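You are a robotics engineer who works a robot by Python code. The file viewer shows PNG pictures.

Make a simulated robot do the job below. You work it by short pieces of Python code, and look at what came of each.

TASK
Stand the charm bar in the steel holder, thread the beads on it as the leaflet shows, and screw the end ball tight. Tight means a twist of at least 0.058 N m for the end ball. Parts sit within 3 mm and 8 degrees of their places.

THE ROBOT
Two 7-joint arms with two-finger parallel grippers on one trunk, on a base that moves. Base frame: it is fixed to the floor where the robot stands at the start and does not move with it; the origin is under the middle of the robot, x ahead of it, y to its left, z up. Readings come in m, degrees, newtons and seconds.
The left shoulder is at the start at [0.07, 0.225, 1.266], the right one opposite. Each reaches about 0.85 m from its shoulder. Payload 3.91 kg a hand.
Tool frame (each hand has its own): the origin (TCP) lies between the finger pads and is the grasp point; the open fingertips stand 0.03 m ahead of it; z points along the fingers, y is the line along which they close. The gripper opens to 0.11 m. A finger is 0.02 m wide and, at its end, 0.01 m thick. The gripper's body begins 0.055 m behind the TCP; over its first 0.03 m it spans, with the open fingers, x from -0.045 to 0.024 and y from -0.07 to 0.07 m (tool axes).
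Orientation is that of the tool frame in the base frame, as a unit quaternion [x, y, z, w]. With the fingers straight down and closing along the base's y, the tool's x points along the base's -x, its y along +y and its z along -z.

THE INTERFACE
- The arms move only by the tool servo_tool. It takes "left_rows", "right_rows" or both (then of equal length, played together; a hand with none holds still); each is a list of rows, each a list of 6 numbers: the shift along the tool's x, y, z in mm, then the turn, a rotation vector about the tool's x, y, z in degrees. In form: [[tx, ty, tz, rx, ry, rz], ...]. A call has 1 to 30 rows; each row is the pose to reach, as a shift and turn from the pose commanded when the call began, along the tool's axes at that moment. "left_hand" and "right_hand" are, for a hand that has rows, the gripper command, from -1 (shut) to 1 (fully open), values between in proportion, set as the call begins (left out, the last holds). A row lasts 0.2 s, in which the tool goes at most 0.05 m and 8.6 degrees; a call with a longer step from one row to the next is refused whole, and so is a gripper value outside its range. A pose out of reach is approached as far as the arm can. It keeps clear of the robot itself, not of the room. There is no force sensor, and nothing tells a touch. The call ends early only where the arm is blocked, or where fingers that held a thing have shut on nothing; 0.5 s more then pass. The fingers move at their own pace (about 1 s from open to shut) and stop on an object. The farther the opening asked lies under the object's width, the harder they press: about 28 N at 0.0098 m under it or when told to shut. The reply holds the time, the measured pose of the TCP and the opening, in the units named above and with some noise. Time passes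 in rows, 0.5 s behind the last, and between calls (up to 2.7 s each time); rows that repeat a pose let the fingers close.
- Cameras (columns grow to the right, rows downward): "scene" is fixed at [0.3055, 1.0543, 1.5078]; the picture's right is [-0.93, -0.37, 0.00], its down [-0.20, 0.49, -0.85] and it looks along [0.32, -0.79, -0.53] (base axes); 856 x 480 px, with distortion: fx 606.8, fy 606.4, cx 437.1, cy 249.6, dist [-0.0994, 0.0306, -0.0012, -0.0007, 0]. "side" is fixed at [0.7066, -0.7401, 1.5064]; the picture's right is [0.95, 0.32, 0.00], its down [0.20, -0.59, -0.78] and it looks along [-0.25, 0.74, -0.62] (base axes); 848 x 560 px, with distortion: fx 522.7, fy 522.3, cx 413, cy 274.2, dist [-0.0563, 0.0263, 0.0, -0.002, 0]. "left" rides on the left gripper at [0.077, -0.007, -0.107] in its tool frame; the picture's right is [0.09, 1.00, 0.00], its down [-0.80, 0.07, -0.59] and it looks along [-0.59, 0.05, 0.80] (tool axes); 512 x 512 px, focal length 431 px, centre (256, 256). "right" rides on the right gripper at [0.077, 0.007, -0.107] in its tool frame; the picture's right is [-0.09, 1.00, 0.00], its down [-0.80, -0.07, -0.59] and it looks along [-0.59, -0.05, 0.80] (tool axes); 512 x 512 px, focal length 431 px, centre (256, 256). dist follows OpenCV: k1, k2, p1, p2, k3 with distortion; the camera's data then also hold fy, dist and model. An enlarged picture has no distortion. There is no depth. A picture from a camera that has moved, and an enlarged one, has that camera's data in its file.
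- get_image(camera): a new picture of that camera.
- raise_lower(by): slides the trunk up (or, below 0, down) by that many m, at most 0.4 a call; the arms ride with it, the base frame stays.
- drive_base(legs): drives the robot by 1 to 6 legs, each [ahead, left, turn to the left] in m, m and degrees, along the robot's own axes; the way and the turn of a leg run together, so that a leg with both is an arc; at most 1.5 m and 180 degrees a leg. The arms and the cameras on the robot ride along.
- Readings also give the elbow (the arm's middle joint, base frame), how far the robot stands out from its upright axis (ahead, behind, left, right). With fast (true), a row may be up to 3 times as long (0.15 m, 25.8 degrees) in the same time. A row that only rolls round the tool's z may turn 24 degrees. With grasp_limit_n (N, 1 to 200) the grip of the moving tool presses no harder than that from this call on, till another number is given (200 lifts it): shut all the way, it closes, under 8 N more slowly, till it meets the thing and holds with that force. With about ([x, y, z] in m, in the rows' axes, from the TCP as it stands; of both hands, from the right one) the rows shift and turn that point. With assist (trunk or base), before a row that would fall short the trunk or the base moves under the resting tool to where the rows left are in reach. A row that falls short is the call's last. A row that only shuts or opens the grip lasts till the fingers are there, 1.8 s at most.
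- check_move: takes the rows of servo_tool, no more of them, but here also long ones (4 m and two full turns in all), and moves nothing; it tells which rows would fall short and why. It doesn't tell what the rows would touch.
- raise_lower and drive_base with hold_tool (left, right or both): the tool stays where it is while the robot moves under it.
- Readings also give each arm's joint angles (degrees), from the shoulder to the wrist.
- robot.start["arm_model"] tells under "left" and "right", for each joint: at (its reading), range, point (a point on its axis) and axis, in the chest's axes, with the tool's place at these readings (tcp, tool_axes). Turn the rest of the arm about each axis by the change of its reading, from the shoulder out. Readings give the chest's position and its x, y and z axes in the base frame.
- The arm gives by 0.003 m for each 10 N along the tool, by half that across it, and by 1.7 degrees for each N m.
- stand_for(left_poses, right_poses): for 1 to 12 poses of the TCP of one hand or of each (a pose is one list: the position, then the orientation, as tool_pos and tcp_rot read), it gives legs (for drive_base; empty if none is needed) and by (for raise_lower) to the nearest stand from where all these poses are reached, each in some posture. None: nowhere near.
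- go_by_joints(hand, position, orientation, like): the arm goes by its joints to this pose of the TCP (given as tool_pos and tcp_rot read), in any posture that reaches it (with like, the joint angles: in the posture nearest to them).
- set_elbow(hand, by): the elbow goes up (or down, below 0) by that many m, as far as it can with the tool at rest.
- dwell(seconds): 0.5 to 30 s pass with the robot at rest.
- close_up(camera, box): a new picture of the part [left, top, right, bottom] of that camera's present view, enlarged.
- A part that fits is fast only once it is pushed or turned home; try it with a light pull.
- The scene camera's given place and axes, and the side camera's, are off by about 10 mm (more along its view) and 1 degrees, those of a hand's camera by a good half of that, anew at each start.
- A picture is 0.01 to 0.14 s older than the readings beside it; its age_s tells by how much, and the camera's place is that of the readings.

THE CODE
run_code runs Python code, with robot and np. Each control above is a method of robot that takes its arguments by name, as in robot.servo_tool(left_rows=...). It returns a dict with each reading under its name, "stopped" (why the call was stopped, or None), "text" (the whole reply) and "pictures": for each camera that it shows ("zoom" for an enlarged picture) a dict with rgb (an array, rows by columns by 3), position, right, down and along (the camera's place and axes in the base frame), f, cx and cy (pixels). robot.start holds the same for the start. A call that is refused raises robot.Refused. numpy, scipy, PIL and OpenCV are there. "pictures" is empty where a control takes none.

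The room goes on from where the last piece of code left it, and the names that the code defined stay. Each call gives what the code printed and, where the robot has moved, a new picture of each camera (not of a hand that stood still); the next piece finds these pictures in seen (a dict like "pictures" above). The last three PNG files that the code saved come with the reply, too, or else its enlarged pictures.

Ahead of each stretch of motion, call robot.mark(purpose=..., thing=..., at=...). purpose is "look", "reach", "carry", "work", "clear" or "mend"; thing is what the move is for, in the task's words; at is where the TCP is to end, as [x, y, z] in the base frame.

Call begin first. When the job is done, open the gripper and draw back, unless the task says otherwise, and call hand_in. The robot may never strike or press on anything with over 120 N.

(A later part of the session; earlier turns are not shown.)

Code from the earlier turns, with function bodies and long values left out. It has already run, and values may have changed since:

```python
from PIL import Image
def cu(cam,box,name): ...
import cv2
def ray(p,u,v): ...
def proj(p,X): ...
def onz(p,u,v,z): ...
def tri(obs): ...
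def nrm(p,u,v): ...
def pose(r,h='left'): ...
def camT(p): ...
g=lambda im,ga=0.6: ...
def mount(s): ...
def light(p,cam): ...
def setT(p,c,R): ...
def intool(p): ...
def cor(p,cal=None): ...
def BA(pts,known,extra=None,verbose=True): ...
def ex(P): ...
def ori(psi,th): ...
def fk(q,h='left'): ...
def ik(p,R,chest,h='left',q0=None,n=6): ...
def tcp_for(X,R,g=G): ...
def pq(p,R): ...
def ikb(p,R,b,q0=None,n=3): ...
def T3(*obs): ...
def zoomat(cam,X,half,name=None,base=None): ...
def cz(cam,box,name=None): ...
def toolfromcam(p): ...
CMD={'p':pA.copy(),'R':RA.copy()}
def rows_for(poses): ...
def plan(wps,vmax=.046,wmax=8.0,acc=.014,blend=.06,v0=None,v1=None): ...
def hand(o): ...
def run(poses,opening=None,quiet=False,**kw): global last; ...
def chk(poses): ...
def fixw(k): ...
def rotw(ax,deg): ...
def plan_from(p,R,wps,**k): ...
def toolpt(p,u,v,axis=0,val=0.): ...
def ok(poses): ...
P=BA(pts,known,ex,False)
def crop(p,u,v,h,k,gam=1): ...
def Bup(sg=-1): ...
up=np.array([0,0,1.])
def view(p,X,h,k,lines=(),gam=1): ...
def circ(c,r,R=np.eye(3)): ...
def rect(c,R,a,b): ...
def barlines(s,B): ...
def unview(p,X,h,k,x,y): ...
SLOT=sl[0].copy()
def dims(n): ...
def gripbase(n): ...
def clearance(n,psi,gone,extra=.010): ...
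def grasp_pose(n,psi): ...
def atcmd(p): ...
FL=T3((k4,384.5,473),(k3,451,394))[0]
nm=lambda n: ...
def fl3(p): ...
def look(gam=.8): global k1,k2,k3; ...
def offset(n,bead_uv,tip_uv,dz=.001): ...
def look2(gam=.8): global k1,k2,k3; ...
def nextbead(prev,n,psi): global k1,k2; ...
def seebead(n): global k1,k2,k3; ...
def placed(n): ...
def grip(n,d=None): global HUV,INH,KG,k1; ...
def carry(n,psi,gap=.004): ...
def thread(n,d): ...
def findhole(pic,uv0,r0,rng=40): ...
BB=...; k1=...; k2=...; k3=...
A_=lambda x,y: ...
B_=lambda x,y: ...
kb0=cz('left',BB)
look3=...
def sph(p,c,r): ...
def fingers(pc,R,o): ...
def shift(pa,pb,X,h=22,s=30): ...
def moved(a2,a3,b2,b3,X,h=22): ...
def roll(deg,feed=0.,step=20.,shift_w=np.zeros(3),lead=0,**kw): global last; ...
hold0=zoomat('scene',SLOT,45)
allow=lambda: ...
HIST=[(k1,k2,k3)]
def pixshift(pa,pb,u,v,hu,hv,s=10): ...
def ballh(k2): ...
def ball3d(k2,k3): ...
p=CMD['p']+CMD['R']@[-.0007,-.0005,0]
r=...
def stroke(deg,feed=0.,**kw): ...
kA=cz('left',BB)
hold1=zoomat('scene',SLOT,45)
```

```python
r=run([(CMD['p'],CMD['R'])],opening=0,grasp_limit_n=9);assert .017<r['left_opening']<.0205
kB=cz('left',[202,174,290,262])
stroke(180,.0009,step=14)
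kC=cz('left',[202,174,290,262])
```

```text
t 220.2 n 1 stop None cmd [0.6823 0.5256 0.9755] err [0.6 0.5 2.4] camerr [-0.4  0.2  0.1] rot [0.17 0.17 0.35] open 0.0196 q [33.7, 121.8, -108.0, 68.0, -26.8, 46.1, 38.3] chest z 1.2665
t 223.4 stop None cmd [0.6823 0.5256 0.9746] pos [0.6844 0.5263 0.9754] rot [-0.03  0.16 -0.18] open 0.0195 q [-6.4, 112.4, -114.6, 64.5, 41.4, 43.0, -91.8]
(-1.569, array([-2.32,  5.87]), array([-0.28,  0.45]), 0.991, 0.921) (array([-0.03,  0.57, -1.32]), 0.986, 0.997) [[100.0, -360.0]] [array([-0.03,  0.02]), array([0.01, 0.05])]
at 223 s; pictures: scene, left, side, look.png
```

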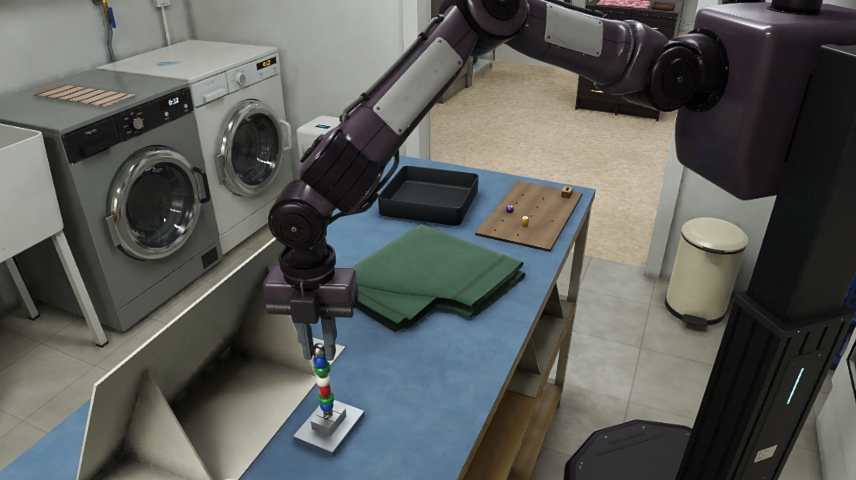

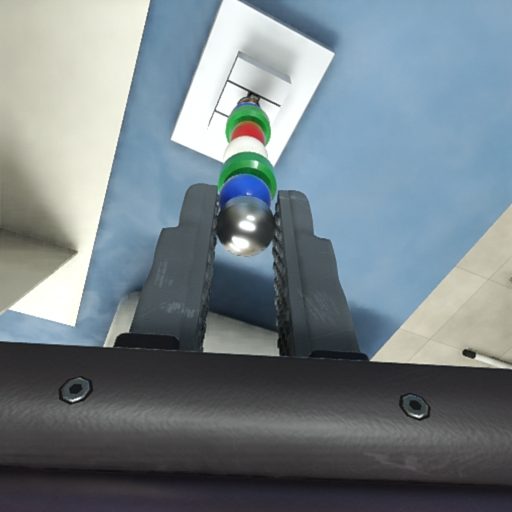

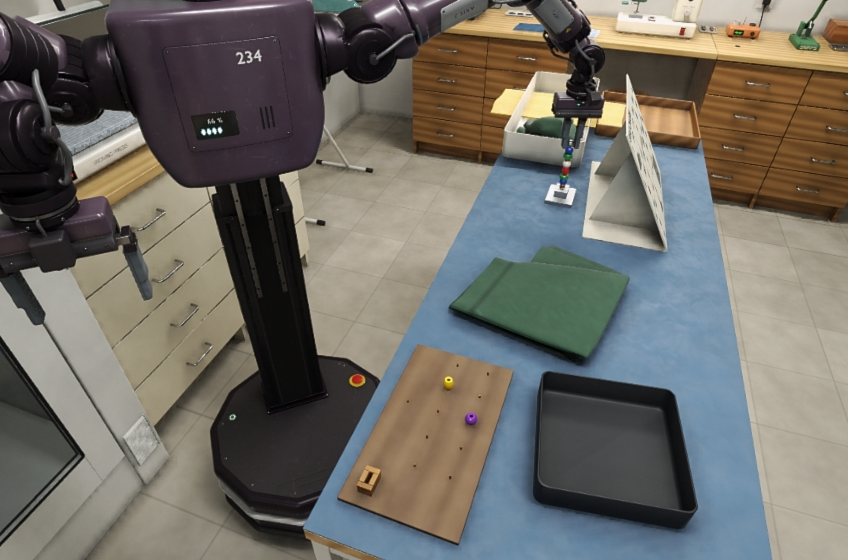

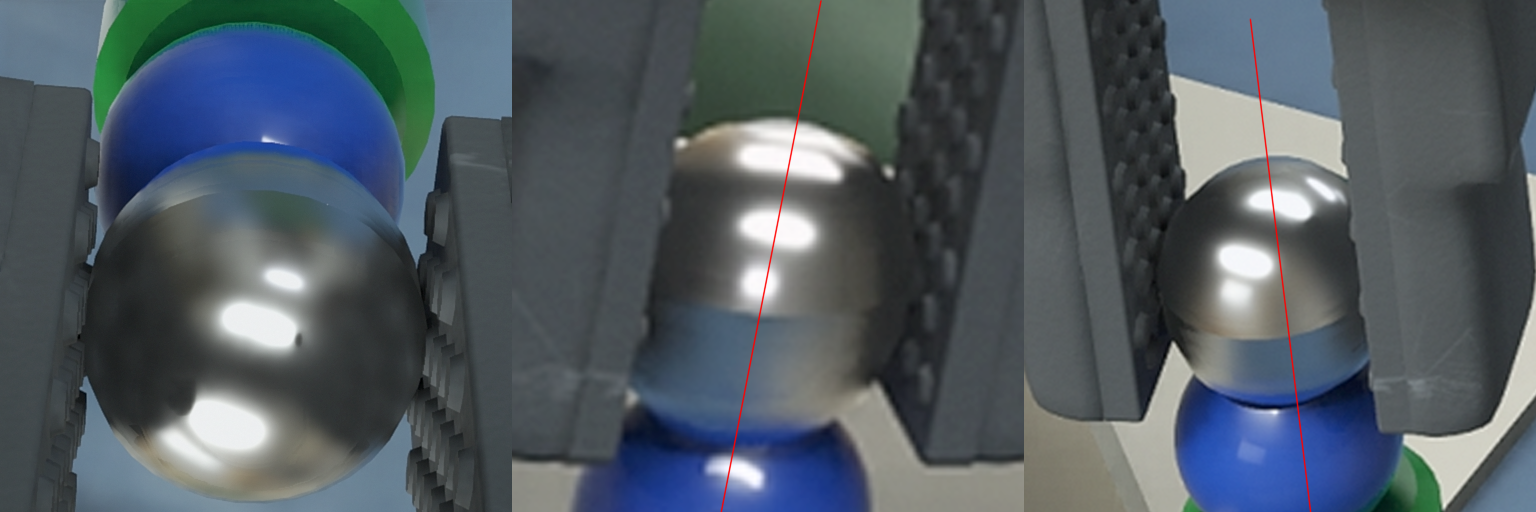

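```python
def facets(pic,c=None,rng=(35,145),R0=176):
    im=cv2.GaussianBlur(np.sqrt(pic['rgb'].astype(np.float32)),(0,0),.8)
    if c is None: c=proj(cor(intool(pic)),[-.0013,0,.023])
    t=np.radians(np.arange(rng[0],rng[1],.5));rr=np.arange(R0-16,R0+16,.25)
    Pm=cv2.remap(im,(c[0]+np.outer(np.cos(t),rr)).astype(np.float32),(c[1]+np.outer(np.sin(t),rr)).astype(np.float32),cv2.INTER_CUBIC)
    G_=cv2.GaussianBlur(np.linalg.norm(np.gradient(Pm,axis=1),axis=2),(0,0),1.5);i=G_.argmax(1).clip(6,len(rr)-7)
    r=np.array([(G_[k,j-6:j+7]**3*rr[j-6:j+7]).sum()/(G_[k,j-6:j+7]**3).sum() for k,j in enumerate(i)])
    A=np.c_[np.ones_like(t),np.cos(t),np.sin(t),np.cos(2*t),np.sin(2*t)];w=np.ones_like(t)
    for _ in range(20):
        x=np.linalg.lstsq(A*w[:,None],r*w,rcond=None)[0];e=r-A@x;w=1/np.sqrt(1+(e/.6)**2)
    return np.degrees(t),e
def plotf(pics,name='fac'):
    im=np.full((110*len(pics),1100,3),255,np.uint8)
    for k,p in enumerate(pics):
        t,e=facets(p)
        for a_ in range(40,145,10):cv2.line(im,((a_-35)*10,110*k),((a_-35)*10,110*k+110),(220,220,220))
        cv2.polylines(im,[np.c_[(t-35)*10,110*k+55-e.clip(-1.3,1.3)*40].astype(np.int32)],False,(0,0,200),1,cv2.LINE_AA)
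    Image.fromarray(im).save(name+'.png')
plotf([HIST[0][0],HIST[1][0],HIST[5][0],HIST[6][0],kA,kB,kC])
```

```text
at 223 s; pictures: fac.png
```

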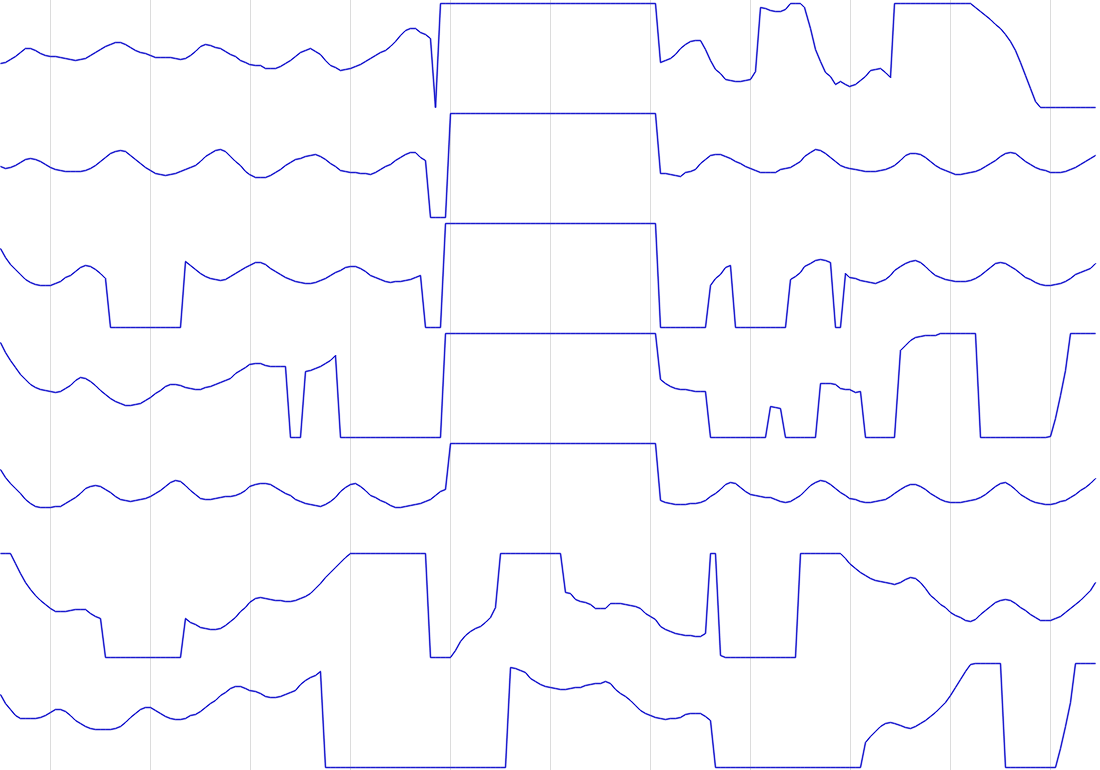

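```python
robot.mark(purpose='work',thing='end ball',at=fl3(CMD['p']))
roll(50.6,0.,step=9,grasp_limit_n=10)
kD=cz('left',[202,174,290,262]);hold1=zoomat('scene',SLOT,45,'hold');print([shift(hold0,hold1,P[k],15,20)[0].round(2) for k in('hb1','hb3')])
plotf([kA,kB,kC,kD])
```

```text
t 225.1 stop None cmd [0.6823 0.5256 0.9746] pos [0.6843 0.5258 0.9753] rot [ 0.2   0.11 -0.17] open 0.019 q [-20.2, 108.7, -112.9, 60.8, 55.8, 36.6, -131.2]
[array([-0.06,  0.01]), array([-0.05,  0.07])]
at 225 s; pictures: scene, left, side, hold.png, fac.png
```

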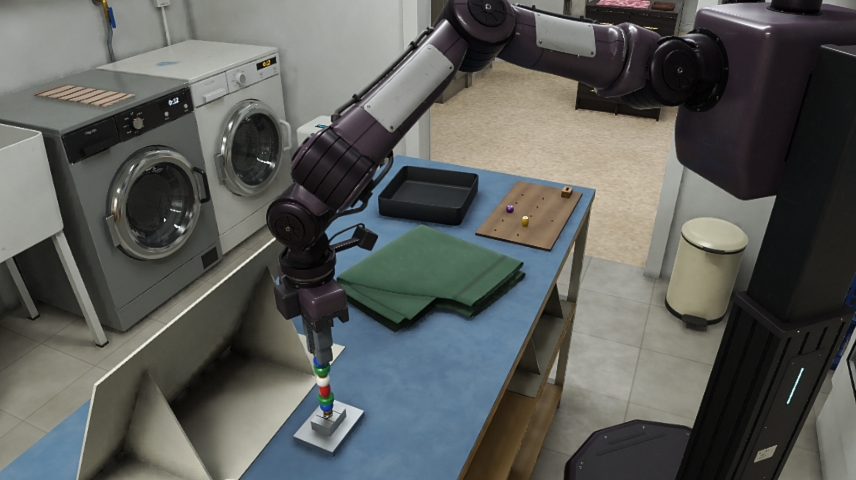

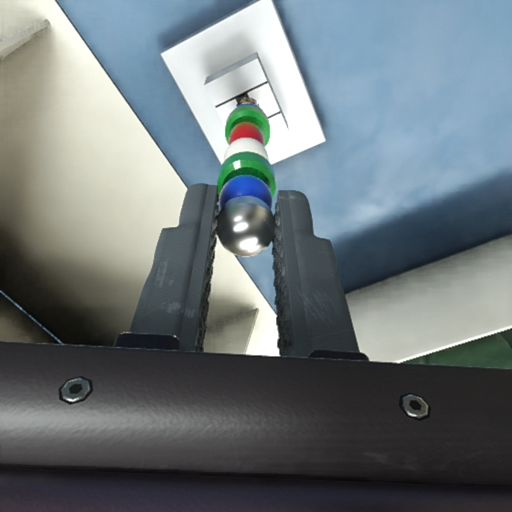

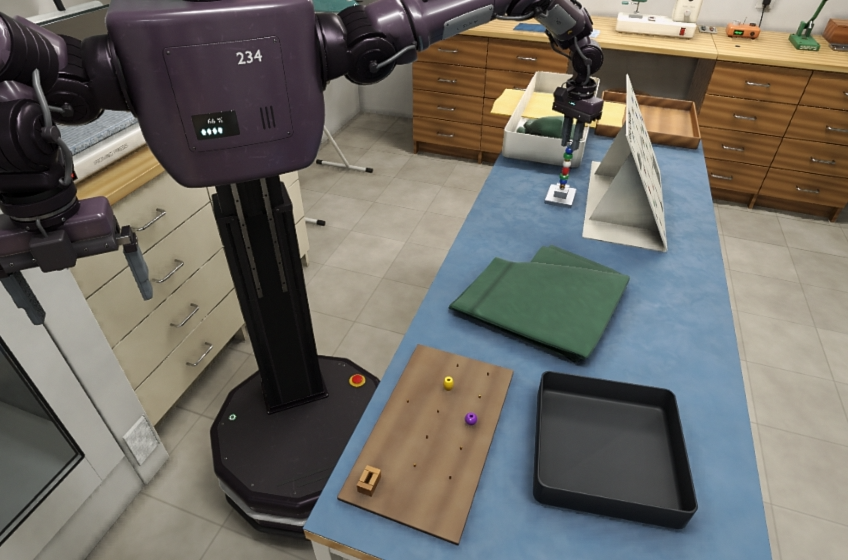

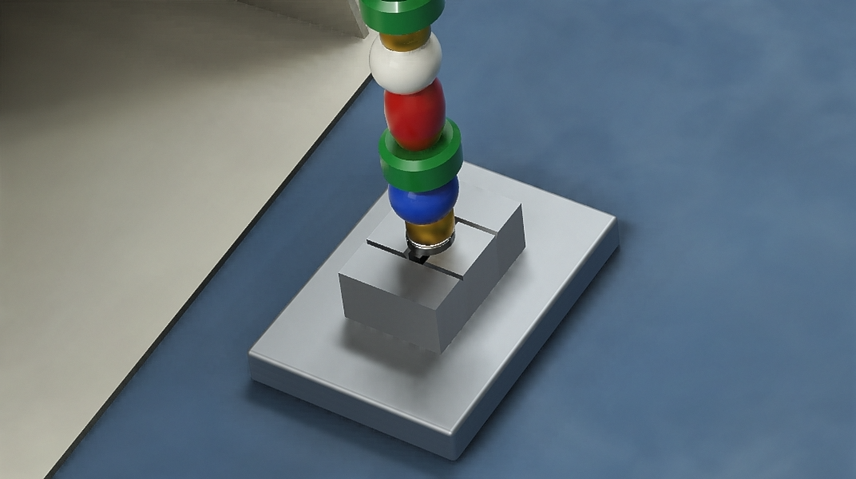

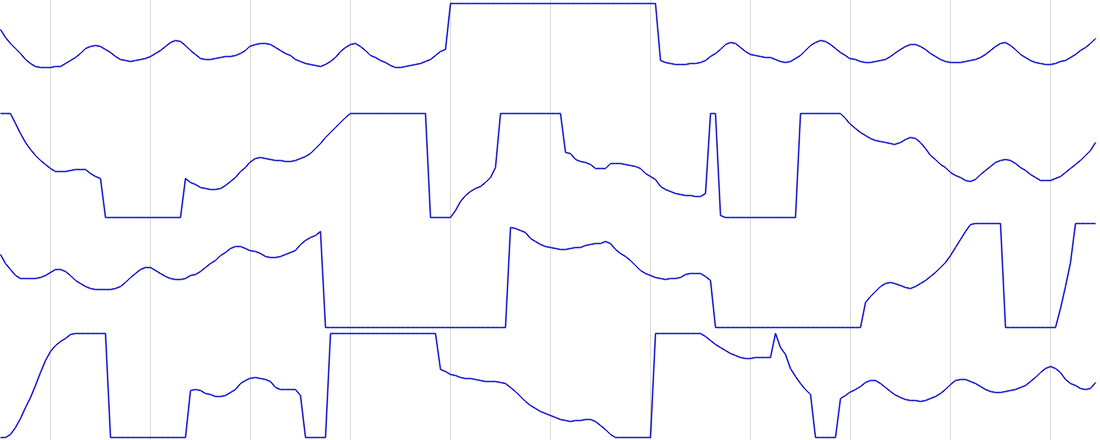

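```python
from scipy.optimize import minimize
from scipy.ndimage import gaussian_filter1d
def belt(pic):
    q=cor(intool(pic));o,Rq=camT(q);im=cv2.GaussianBlur(np.sqrt(pic['rgb'].astype(np.float32)),(0,0),.8)
    t=np.radians(np.arange(-62,62,.5))
    def samp(c,rr):
        X=np.stack([c[0]+np.outer(np.cos(t),rr),c[1]+np.outer(np.sin(t),rr),np.full((len(t),len(rr)),c[2])],-1)*1e-3;Y=(X-o)@Rq
        return cv2.remap(im,(q['cx']+q['f']*Y[...,0]/Y[...,2]).astype(np.float32),(q['cy']+q['f']*Y[...,1]/Y[...,2]).astype(np.float32),cv2.INTER_CUBIC)
    def sc(c):
        S_=samp(c,np.array([9.88,10.12]));return -np.sqrt(np.linalg.norm(S_[:,1]-S_[:,0],axis=1)).mean()
    c=min(([x,y,23.] for x in np.arange(-3,1,.08) for y in np.arange(-1,1.01,.1)),key=sc)
    rr=np.arange(9.7,10.3,.01);G_=np.linalg.norm(np.gradient(gaussian_filter1d(samp(c,rr),3,axis=1),axis=1),axis=2);G_=gaussian_filter1d(G_,1,axis=0)
    r=(G_**4*rr).sum(1)/(G_**4).sum(1);e=(r-gaussian_filter1d(r,14,mode='nearest')).clip(-.05,.05);w=G_.max(1);w=np.minimum(w,np.median(w))
    sp={N:(w*e*np.exp(1j*N*t)).sum()/w.sum()*2 for N in range(16,49,4)}
    return np.round(c,2),max(sp,key=lambda N:abs(sp[N])),round(abs(sp[32]),3),round(np.degrees(np.angle(sp[32]))/32%11.25,2)
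for nme,p in(('grip1 start',kb0),('grip1 290',HIST[0][0]),('grip1 385',HIST[1][0]),('open -400',HIST[2][0]),('grip2 322',HIST[3][0]),('+78 open -400',HIST[4][0]),('grip3 142',HIST[5][0]),('grip3 322',HIST[6][0]),('grip3 400',kA),('open -258',HIST[7][0]),('grip4 0',kB),('grip4 180',kC),('grip4 230.6',kD)): print(nme,belt(p))
```

```text
grip1 start (array([-1.24, -0.  , 23.  ]), 32, np.float64(0.019), np.float64(2.68))
grip1 290 (array([ 0.76,  0.1 , 23.  ]), 16, np.float64(0.009), np.float64(4.03))
grip1 385 (array([ 0.68, -0.2 , 23.  ]), 24, np.float64(0.005), np.float64(9.3))
open -400 (array([-1.72, -0.4 , 23.  ]), 32, np.float64(0.019), np.float64(8.91))
grip2 322 (array([ 0.44, -0.2 , 23.  ]), 20, np.float64(0.011), np.float64(9.9))
+78 open -400 (array([-3. , -0.6, 23. ]), 32, np.float64(0.018), np.float64(5.52))
grip3 142 (array([-0.2, -0.1, 23. ]), 36, np.float64(0.003), np.float64(7.38))
grip3 322 (array([-0.2, -0.1, 23. ]), 24, np.float64(0.006), np.float64(5.25))
grip3 400 (array([-0.12, -0.2 , 23.  ]), 24, np.float64(0.006), np.float64(9.08))
open -258 (array([-2.76,  1.  , 23.  ]), 32, np.float64(0.015), np.float64(5.26))
grip4 0 (array([-0.2, -0.1, 23. ]), 36, np.float64(0.0), np.float64(10.56))
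grip4 180 (array([-0.2, -0.1, 23. ]), 36, np.float64(0.002), np.float64(2.08))
grip4 230.6 (array([-0.12, -0.2 , 23.  ]), 36, np.float64(0.009), np.float64(9.51))
at 225 s; pictures: none, as the robot has not moved
```

```python
def belt(pic):
    q=cor(intool(pic));o,Rq=camT(q);im=cv2.GaussianBlur(np.sqrt(pic['rgb'].astype(np.float32)),(0,0),.8)
    t=np.radians(np.arange(-62,62,.5))
    def samp(c,rr):
        X=np.stack([c[0]+np.outer(np.cos(t),rr),c[1]+np.outer(np.sin(t),rr),np.full((len(t),len(rr)),c[2])],-1)*1e-3;Y=(X-o)@Rq
        return cv2.remap(im,(q['cx']+q['f']*Y[...,0]/Y[...,2]).astype(np.float32),(q['cy']+q['f']*Y[...,1]/Y[...,2]).astype(np.float32),cv2.INTER_CUBIC)
    def sc(c):
        S_=samp(c,np.array([9.88,10.12]));return -np.sqrt(np.linalg.norm(S_[:,1]-S_[:,0],axis=1)).mean()
    c=min(([x,y,23.] for x in np.arange(-3.6,-.9,.06) for y in np.arange(-1,1.21,.1)),key=sc)
    rr=np.arange(9.7,10.3,.01);G_=np.linalg.norm(np.gradient(gaussian_filter1d(samp(c,rr),3,axis=1),axis=1),axis=2);G_=gaussian_filter1d(G_,1,axis=0)
    r=(G_**4*rr).sum(1)/(G_**4).sum(1);e=(r-gaussian_filter1d(r,14,mode='nearest')).clip(-.05,.05);w=G_.max(1);w=np.minimum(w,np.median(w))
    sp={N:(w*e*np.exp(1j*N*t)).sum()/w.sum()*2 for N in range(16,49,4)}
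    return np.round(c,2),max(sp,key=lambda N:abs(sp[N])),round(float(abs(sp[32])),3),round(float(np.degrees(np.angle(sp[32]))/32%11.25),2)
for nme,p in(('grip1 start',kb0),('grip1 290',HIST[0][0]),('grip1 385',HIST[1][0]),('open -400',HIST[2][0]),('grip2 322',HIST[3][0]),('+78 open -400',HIST[4][0]),('grip3 142',HIST[5][0]),('grip3 322',HIST[6][0]),('grip3 400',kA),('open -258',HIST[7][0]),('grip4 0',kB),('grip4 180',kC),('grip4 230.6',kD)): print(nme,belt(p))
```

```text
grip1 start (array([-1.26, -0.  , 23.  ]), 32, 0.019, 2.67)
grip1 290 (array([-1.5,  0.1, 23. ]), 32, 0.016, 1.78)
grip1 385 (array([-1.56,  0.1 , 23.  ]), 32, 0.014, 3.44)
open -400 (array([-1.68, -0.4 , 23.  ]), 32, 0.018, 8.93)
grip2 322 (array([-1.8,  0.1, 23. ]), 32, 0.022, 9.81)
+78 open -400 (array([-2.94, -0.6 , 23.  ]), 32, 0.017, 5.5)
grip3 142 (array([-2.34,  0.1 , 23.  ]), 32, 0.018, 5.49)
grip3 322 (array([-2.4,  0.1, 23. ]), 32, 0.021, 6.2)
grip3 400 (array([-2.4,  0.1, 23. ]), 32, 0.018, 6.3)
open -258 (array([-2.76,  1.  , 23.  ]), 32, 0.015, 5.26)
grip4 0 (array([-2.28, -0.  , 23.  ]), 32, 0.015, 6.47)
grip4 180 (array([-2.4,  0.1, 23. ]), 24, 0.01, 2.31)
grip4 230.6 (array([-2.4,  0.1, 23. ]), 32, 0.016, 0.53)
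at 225 s; pictures: none, as the robot has not moved
```

```python
roll(17,0.,step=7)
kE=cz('left',[202,174,290,262]);print(belt(kE),belt(cz('left',[201,172,289,260])))
hold1=zoomat('scene',SLOT,45);print([shift(hold0,hold1,P[k],15,20)[0].round(2) for k in('hb1','hb3')],allow())
```

```text
t 226.2 stop None cmd [0.6823 0.5256 0.9746] pos [0.6844 0.5259 0.9752] rot [0.18 0.19 0.1 ] open 0.019 q [-24.6, 107.5, -111.9, 59.2, 59.4, 34.7, -144.8]
(array([-2.52,  0.2 , 23.  ]), 32, 0.015, 10.79) (array([-2.52,  0.2 , 23.  ]), 32, 0.016, 10.63)
[array([-0.1 ,  0.01]), array([-0.05,  0.07])] [[40.0, -360.0]]
at 226 s; pictures: scene, left, side, 583_zoom.png, 584_zoom.png, 586_zoom.png
```

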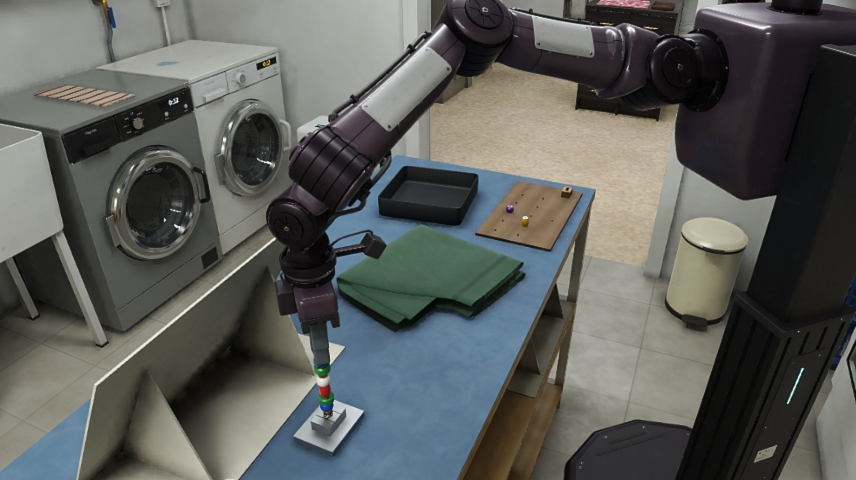

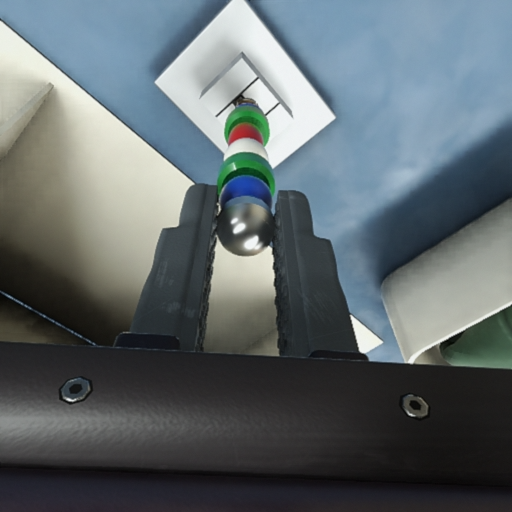

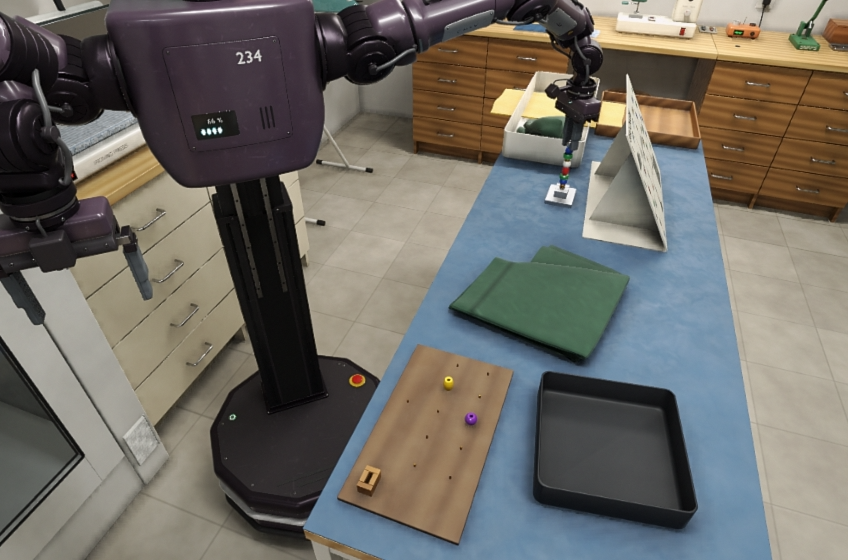

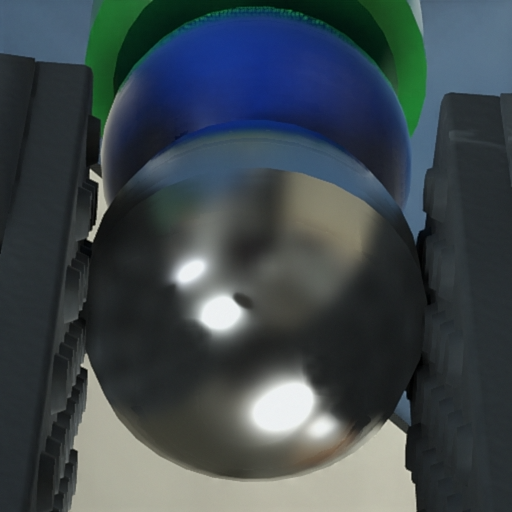

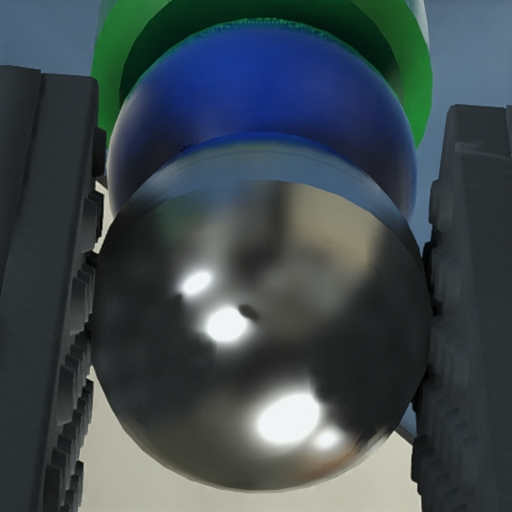

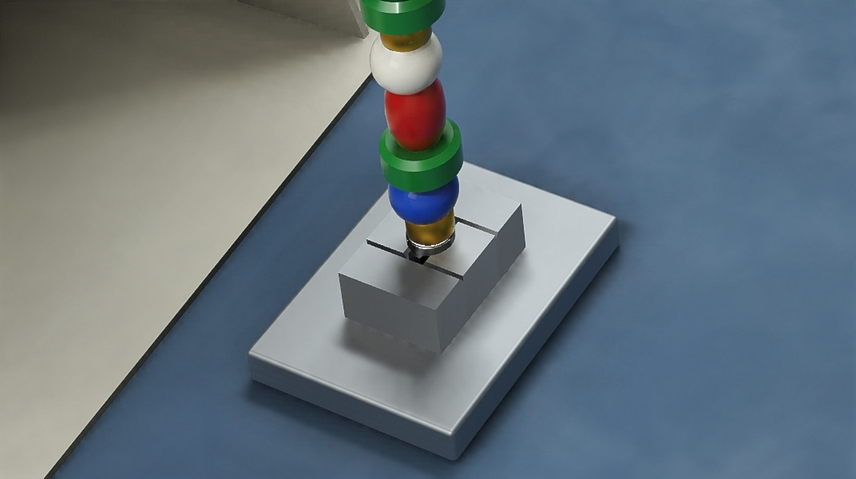

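```python
run([(CMD['p'],CMD['R'])],opening=.03)
B2=[202,174,290,262];print('open',belt(cz('left',B2)))
roll(-78.75,0.,step=20)
look3();HIST.append((k1,k2,k3));print(ballh(k2),ball3d(k2,k3),belt(k1))
```

```text
t 227.1 n 1 stop None cmd [0.6823 0.5256 0.9746] err [ 1.3  0.  -0.8] camerr [ 0.6 -1.5 -0.7] rot [0.18 0.31 0.08] open 0.0301 q [-25.0, 107.7, -111.5, 59.6, 59.2, 34.6, -145.0] chest z 1.2665
open (array([-2.94, -0.  , 23.  ]), 32, 0.013, 10.81)
t 228.4 stop None cmd [0.6823 0.5256 0.9746] pos [0.6832 0.527  0.9746] rot [-0.3   0.17  0.18] open 0.0301 q [-4.5, 112.9, -114.7, 64.9, 39.3, 43.9, -81.8]
(-1.655, array([-1.39,  7.34]), array([1.09, 1.62]), 0.986, 0.922) (array([ 0.3 , -0.04, -1.44]), 0.995, 0.993) (array([-1.5, -0.2, 23. ]), 32, 0.013, 10.97)
at 228 s; pictures: scene, left, side, look.png
```

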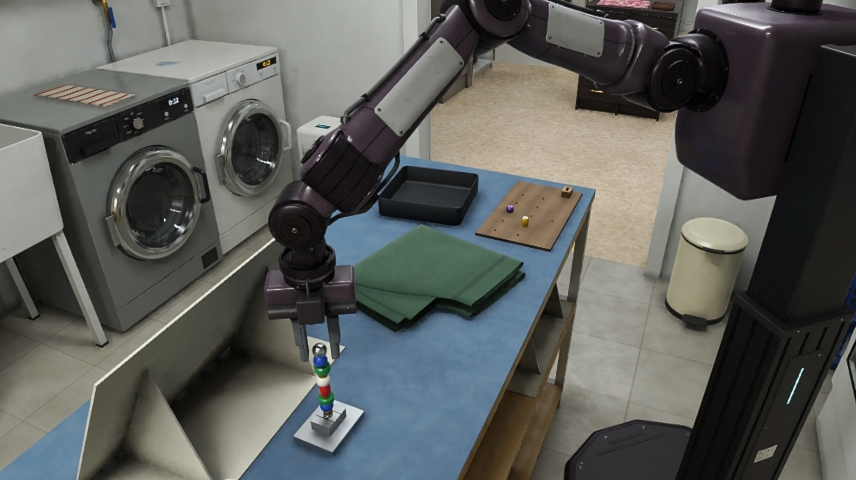

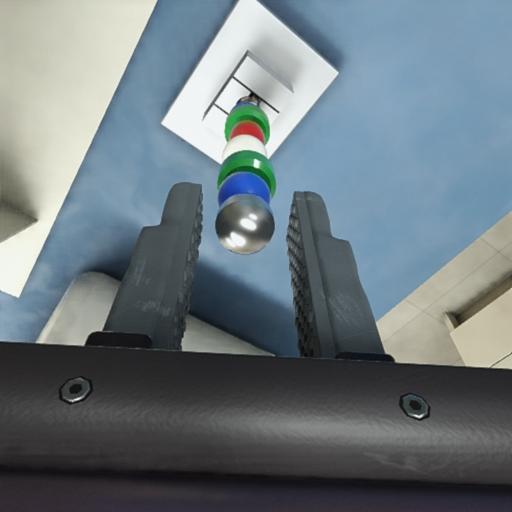

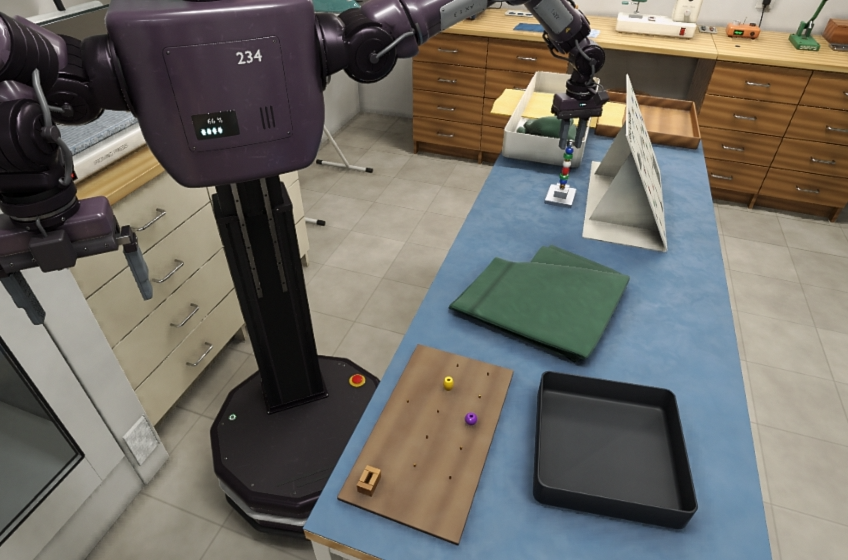

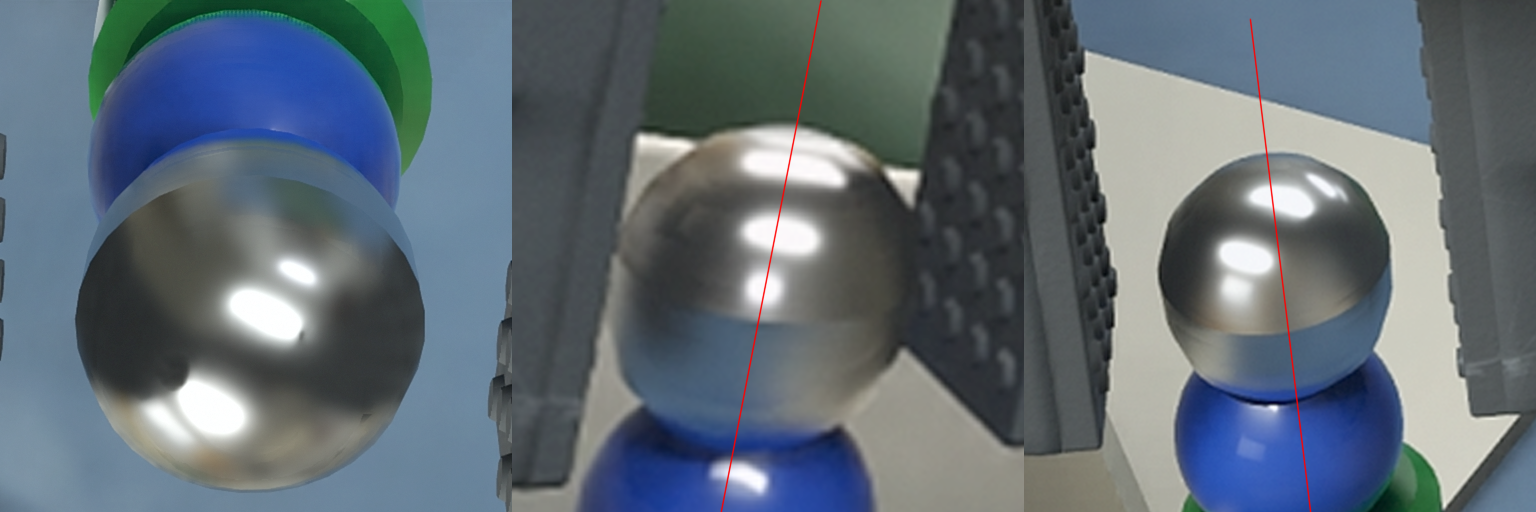

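```python
r=run([(CMD['p'],CMD['R'])],opening=0,grasp_limit_n=10);assert .017<r['left_opening']<.0205
print('gripped',belt(cz('left',B2)),allow())
roll(73.1,.0002,step=12);print('73',belt(cz('left',B2)))
roll(16.9,0.,step=7);print('90',belt(cz('left',B2)))
hold1=zoomat('scene',SLOT,45,'hold');print([shift(hold0,hold1,P[k],15,20)[0].round(2) for k in('hb1','hb3')],allow())
```

```text
t 229.9 n 1 stop None cmd [0.6823 0.5256 0.9746] err [ 1.5 -0.7  0.4] camerr [ 1.2 -0.1  0.4] rot [0.11 0.12 0.3 ] open 0.0191 q [-5.4, 113.2, -114.0, 65.6, 39.0, 43.3, -82.0] chest z 1.2665
gripped (array([-1.26,  0.1 , 23.  ]), 32, 0.015, 10.74) [[110.0, -340.0]]
t 231.9 stop None cmd [0.6823 0.5256 0.9744] pos [0.6839 0.5246 0.9757] rot [ 0.15 -0.06  0.11] open 0.0192 q [-24.6, 107.7, -111.9, 59.6, 59.1, 34.3, -139.5]
73 (array([-1.5,  0.1, 23. ]), 32, 0.015, 2.02)
t 233.0 stop None cmd [0.6823 0.5256 0.9744] pos [0.6838 0.5268 0.9746] rot [0.19 0.17 0.03] open 0.0193 q [-29.1, 106.8, -110.7, 58.6, 62.4, 32.2, -154.0]
90 (array([-2.1,  0.2, 23. ]), 32, 0.019, 7.6)
[array([-0.06,  0.02]), array([-0.05,  0.02])] [[20.0, -360.0]]
at 233 s; pictures: scene, left, side, hold.png
```

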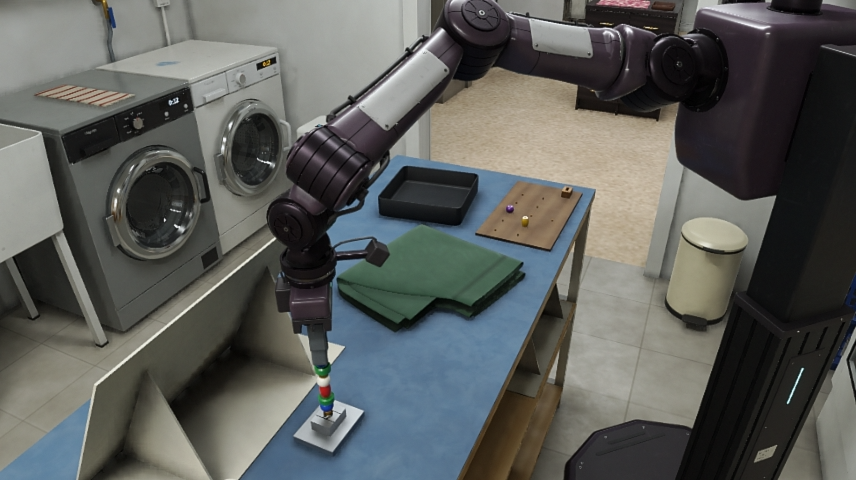

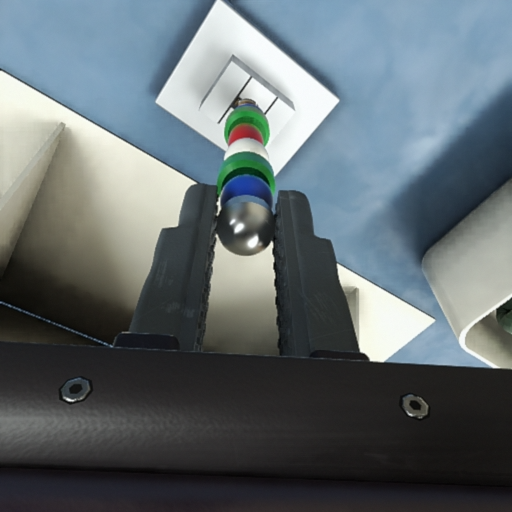

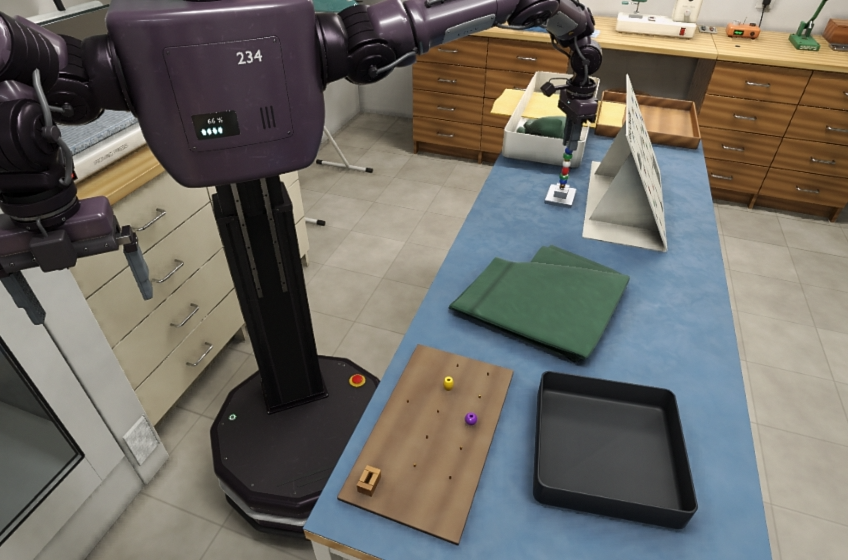

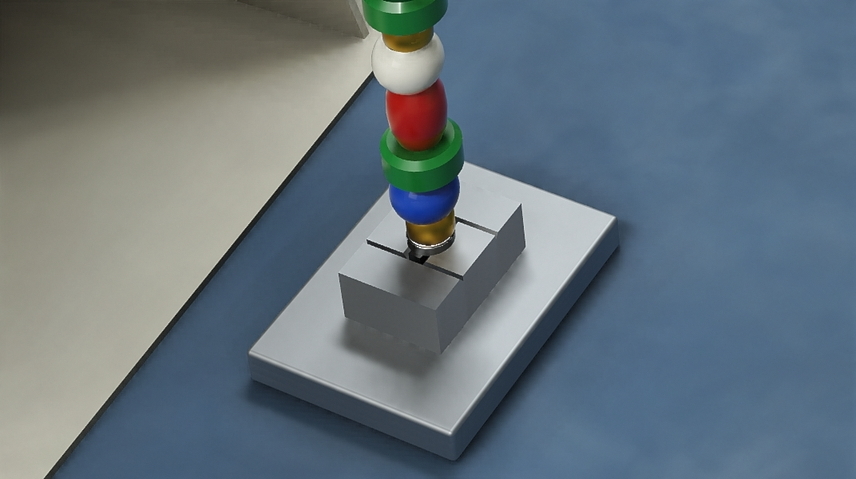

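```python
roll(8,0.,step=7);print('98',belt(cz('left',B2,'ball')),'expected if the ball stands still',(7.6-8)%11.25)
```

```text
t 233.9 stop None cmd [0.6823 0.5256 0.9744] pos [0.6838 0.527  0.9747] rot [-0.15  0.2   0.05] open 0.0193 q [-30.4, 105.9, -110.9, 57.0, 64.5, 31.5, -160.3]
98 (array([-2.28,  0.1 , 23.  ]), 32, 0.018, 11.01) expected if the ball stands still 10.85
at 234 s; pictures: scene, left, side, ball.png
```

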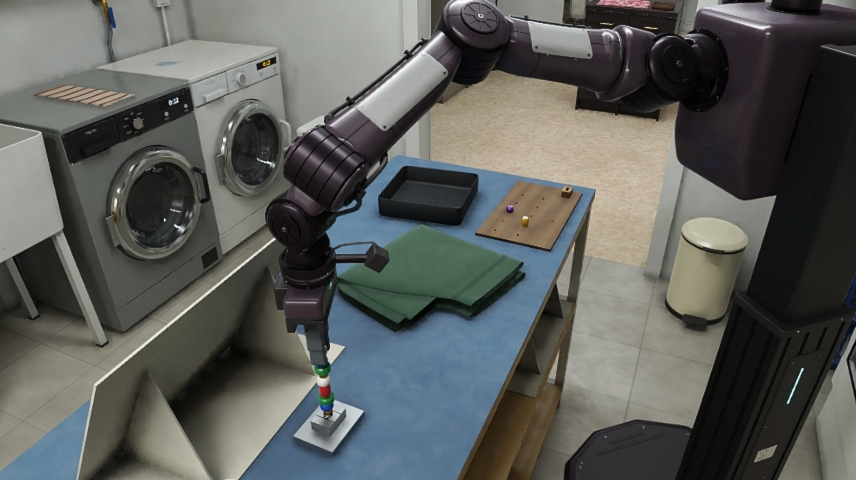

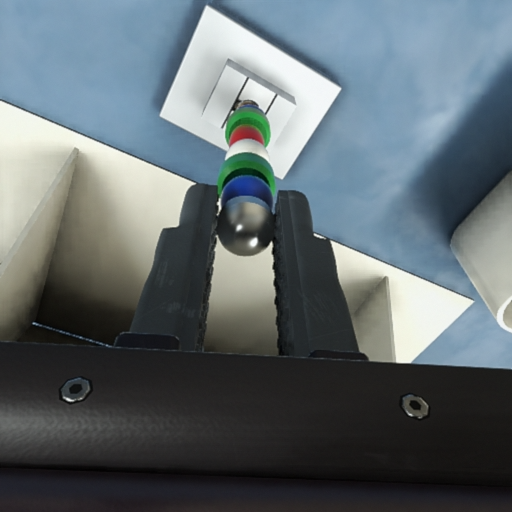

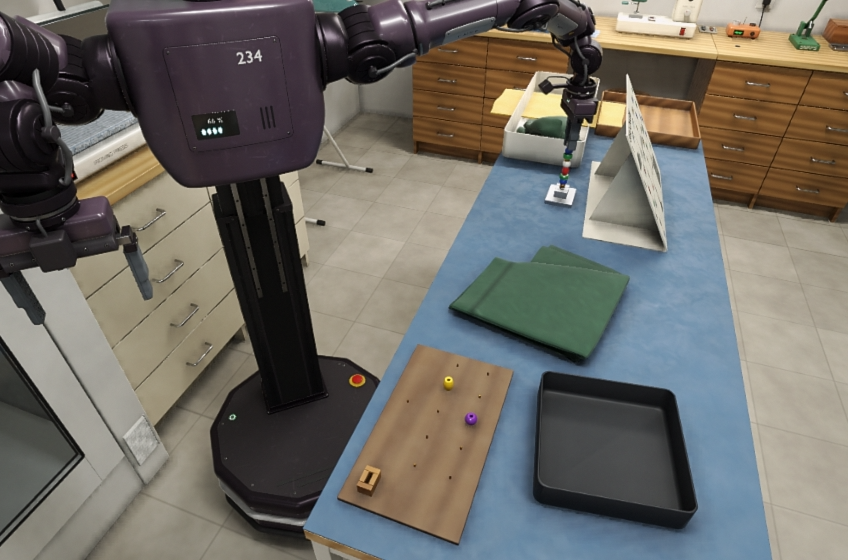

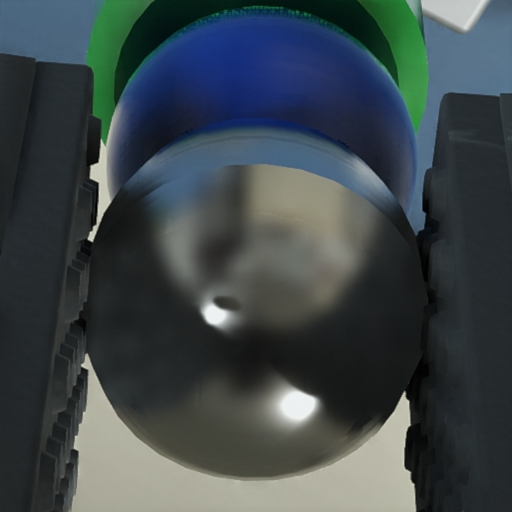

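```python
p0=CMD['p'].copy();R0=CMD['R']
pend=np.array([.615,.47,1.07])
pl=plan([(p0+up*.055,R0@rotw([0,0,1],-8)),(pend,R0@rotw([0,0,1],-35))],blend=.025,acc=.009)
assert ok(pl)
robot.mark(purpose='clear',thing='end ball',at=fl3(pend))
r=run([(p0,R0)],opening=.05,grasp_limit_n=200);assert r['left_opening']>.04
print('released',belt(cz('left',B2)))
run(pl)
look3();print(ballh(k2),ball3d(k2,k3))
X=np.r_[FL[:2],.89]
fin2=zoomat('side',X,34,'fin2');fin3=zoomat('scene',X,58,'fin3');fin4=cz('side',[330,330,530,550],'fin4')
print('yellow',proj(cor(fin4),P['yellow']),'purple',proj(cor(fin4),P['purple']))
hold1=zoomat('scene',SLOT,45);print([shift(hold0,hold1,X_,15,20)[0].round(2) for X_ in(P['hb1'],P['hb3'],FL-up*.003)])
```

```text
t 234.9 n 1 stop None cmd [0.6823 0.5256 0.9744] err [ 1.5  0.1 -0.7] camerr [0.8 0.2 0.8] rot [ 0.13 -0.15  0.06] open 0.0502 q [-30.8, 106.2, -110.5, 57.6, 64.1, 31.1, -160.8] chest z 1.2665
released (array([-2.28, -0.2 , 23.  ]), 32, 0.018, 10.72)
t 237.2 n 10 stop None cmd [0.615 0.47  1.07 ] err [ 1.8  0.2 -0.8] camerr [ 0.3 -0.4 -0.4] rot [ 0.06 -0.06  0.07] open 0.0502 q [-32.5, 129.0, -115.1, 89.9, 64.5, 32.0, -140.3] chest z 1.2663
(-1.643, array([-1.31,  7.63]), array([1.17, 1.96]), 0.981, 0.914) (array([ 0.34, -0.04, -1.51]), 0.985, 0.987)
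yellow [468.9495 125.9604] purple [526.296  217.4685]
[array([0.02, 0.02]), array([-0.08,  0.  ]), array([-0.55, -1.06])]
at 237 s; pictures: scene, left, side, fin2.png, fin3.png, fin4.png
```

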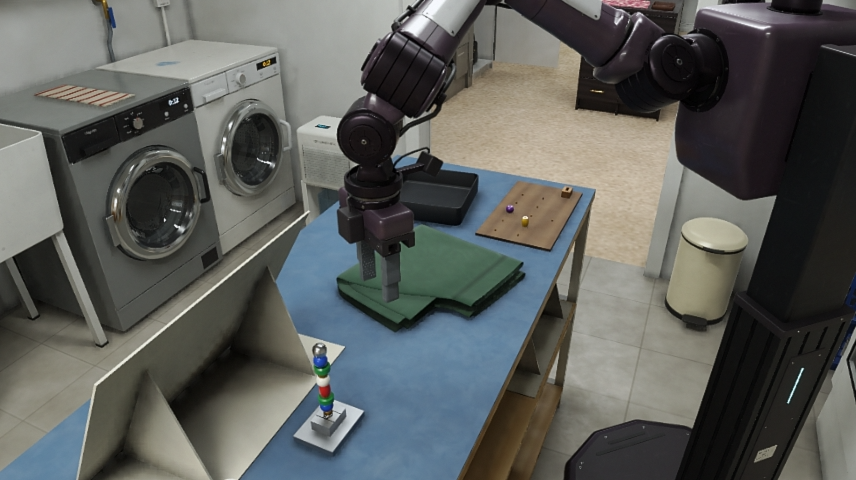

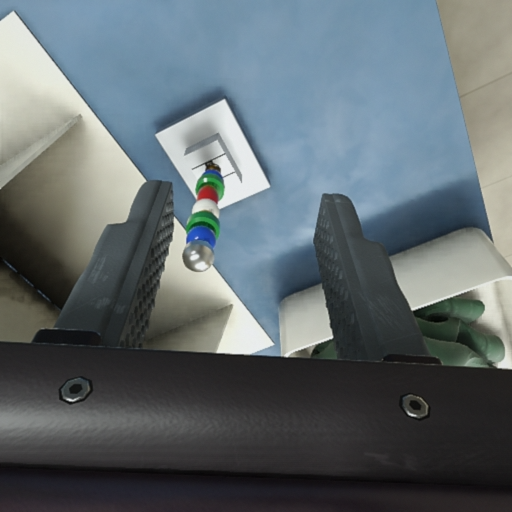

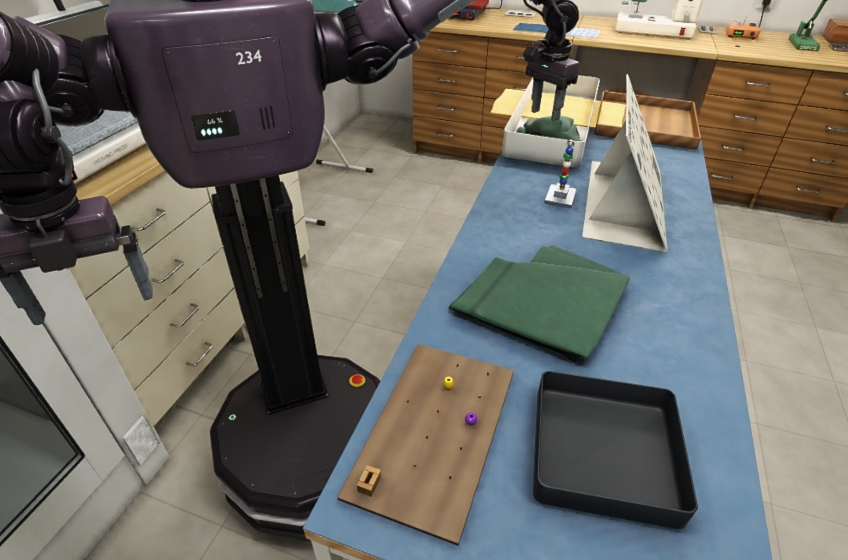

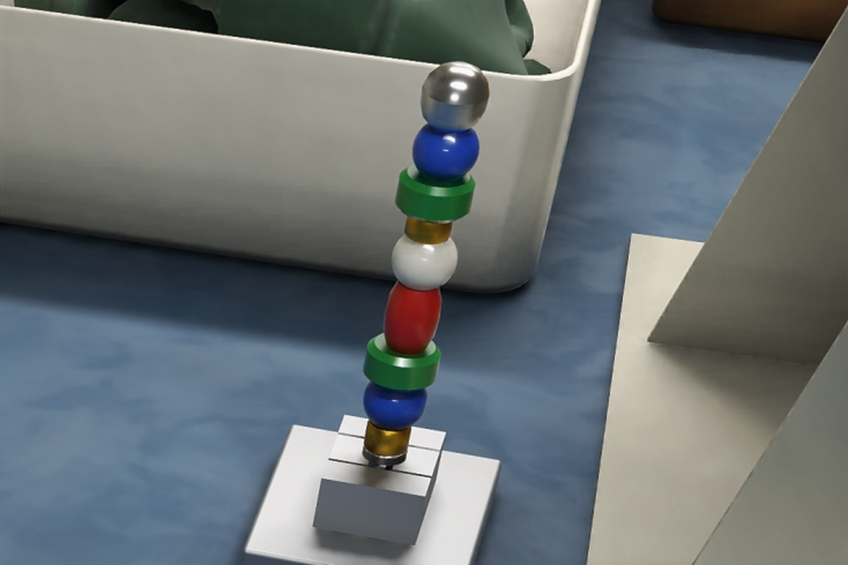

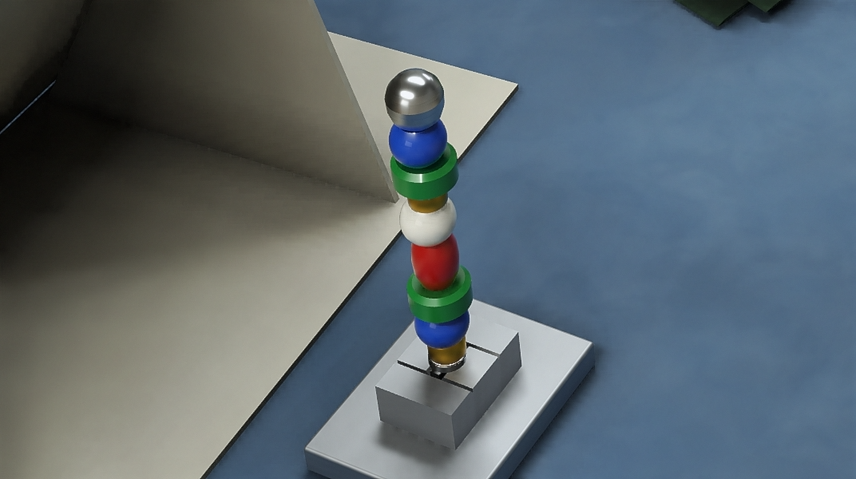

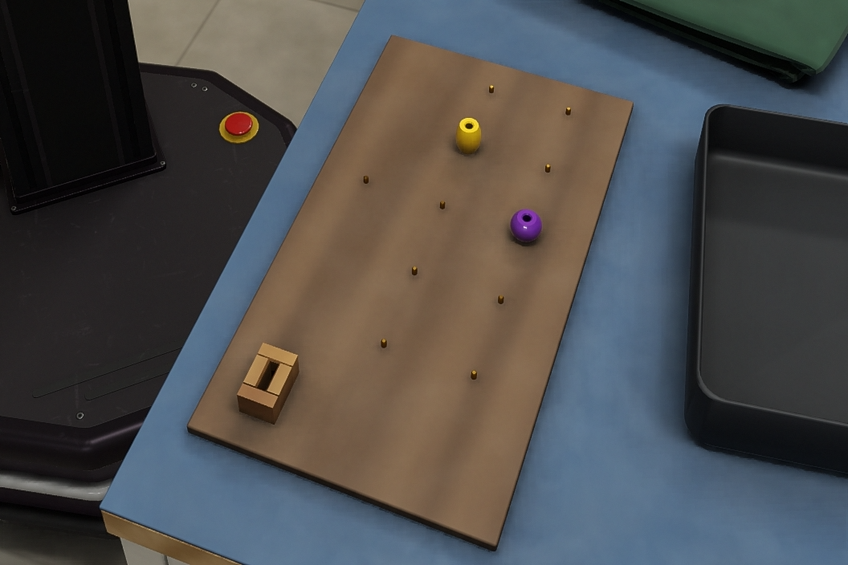

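Request:
hand_in()

```text
Handed in.
```

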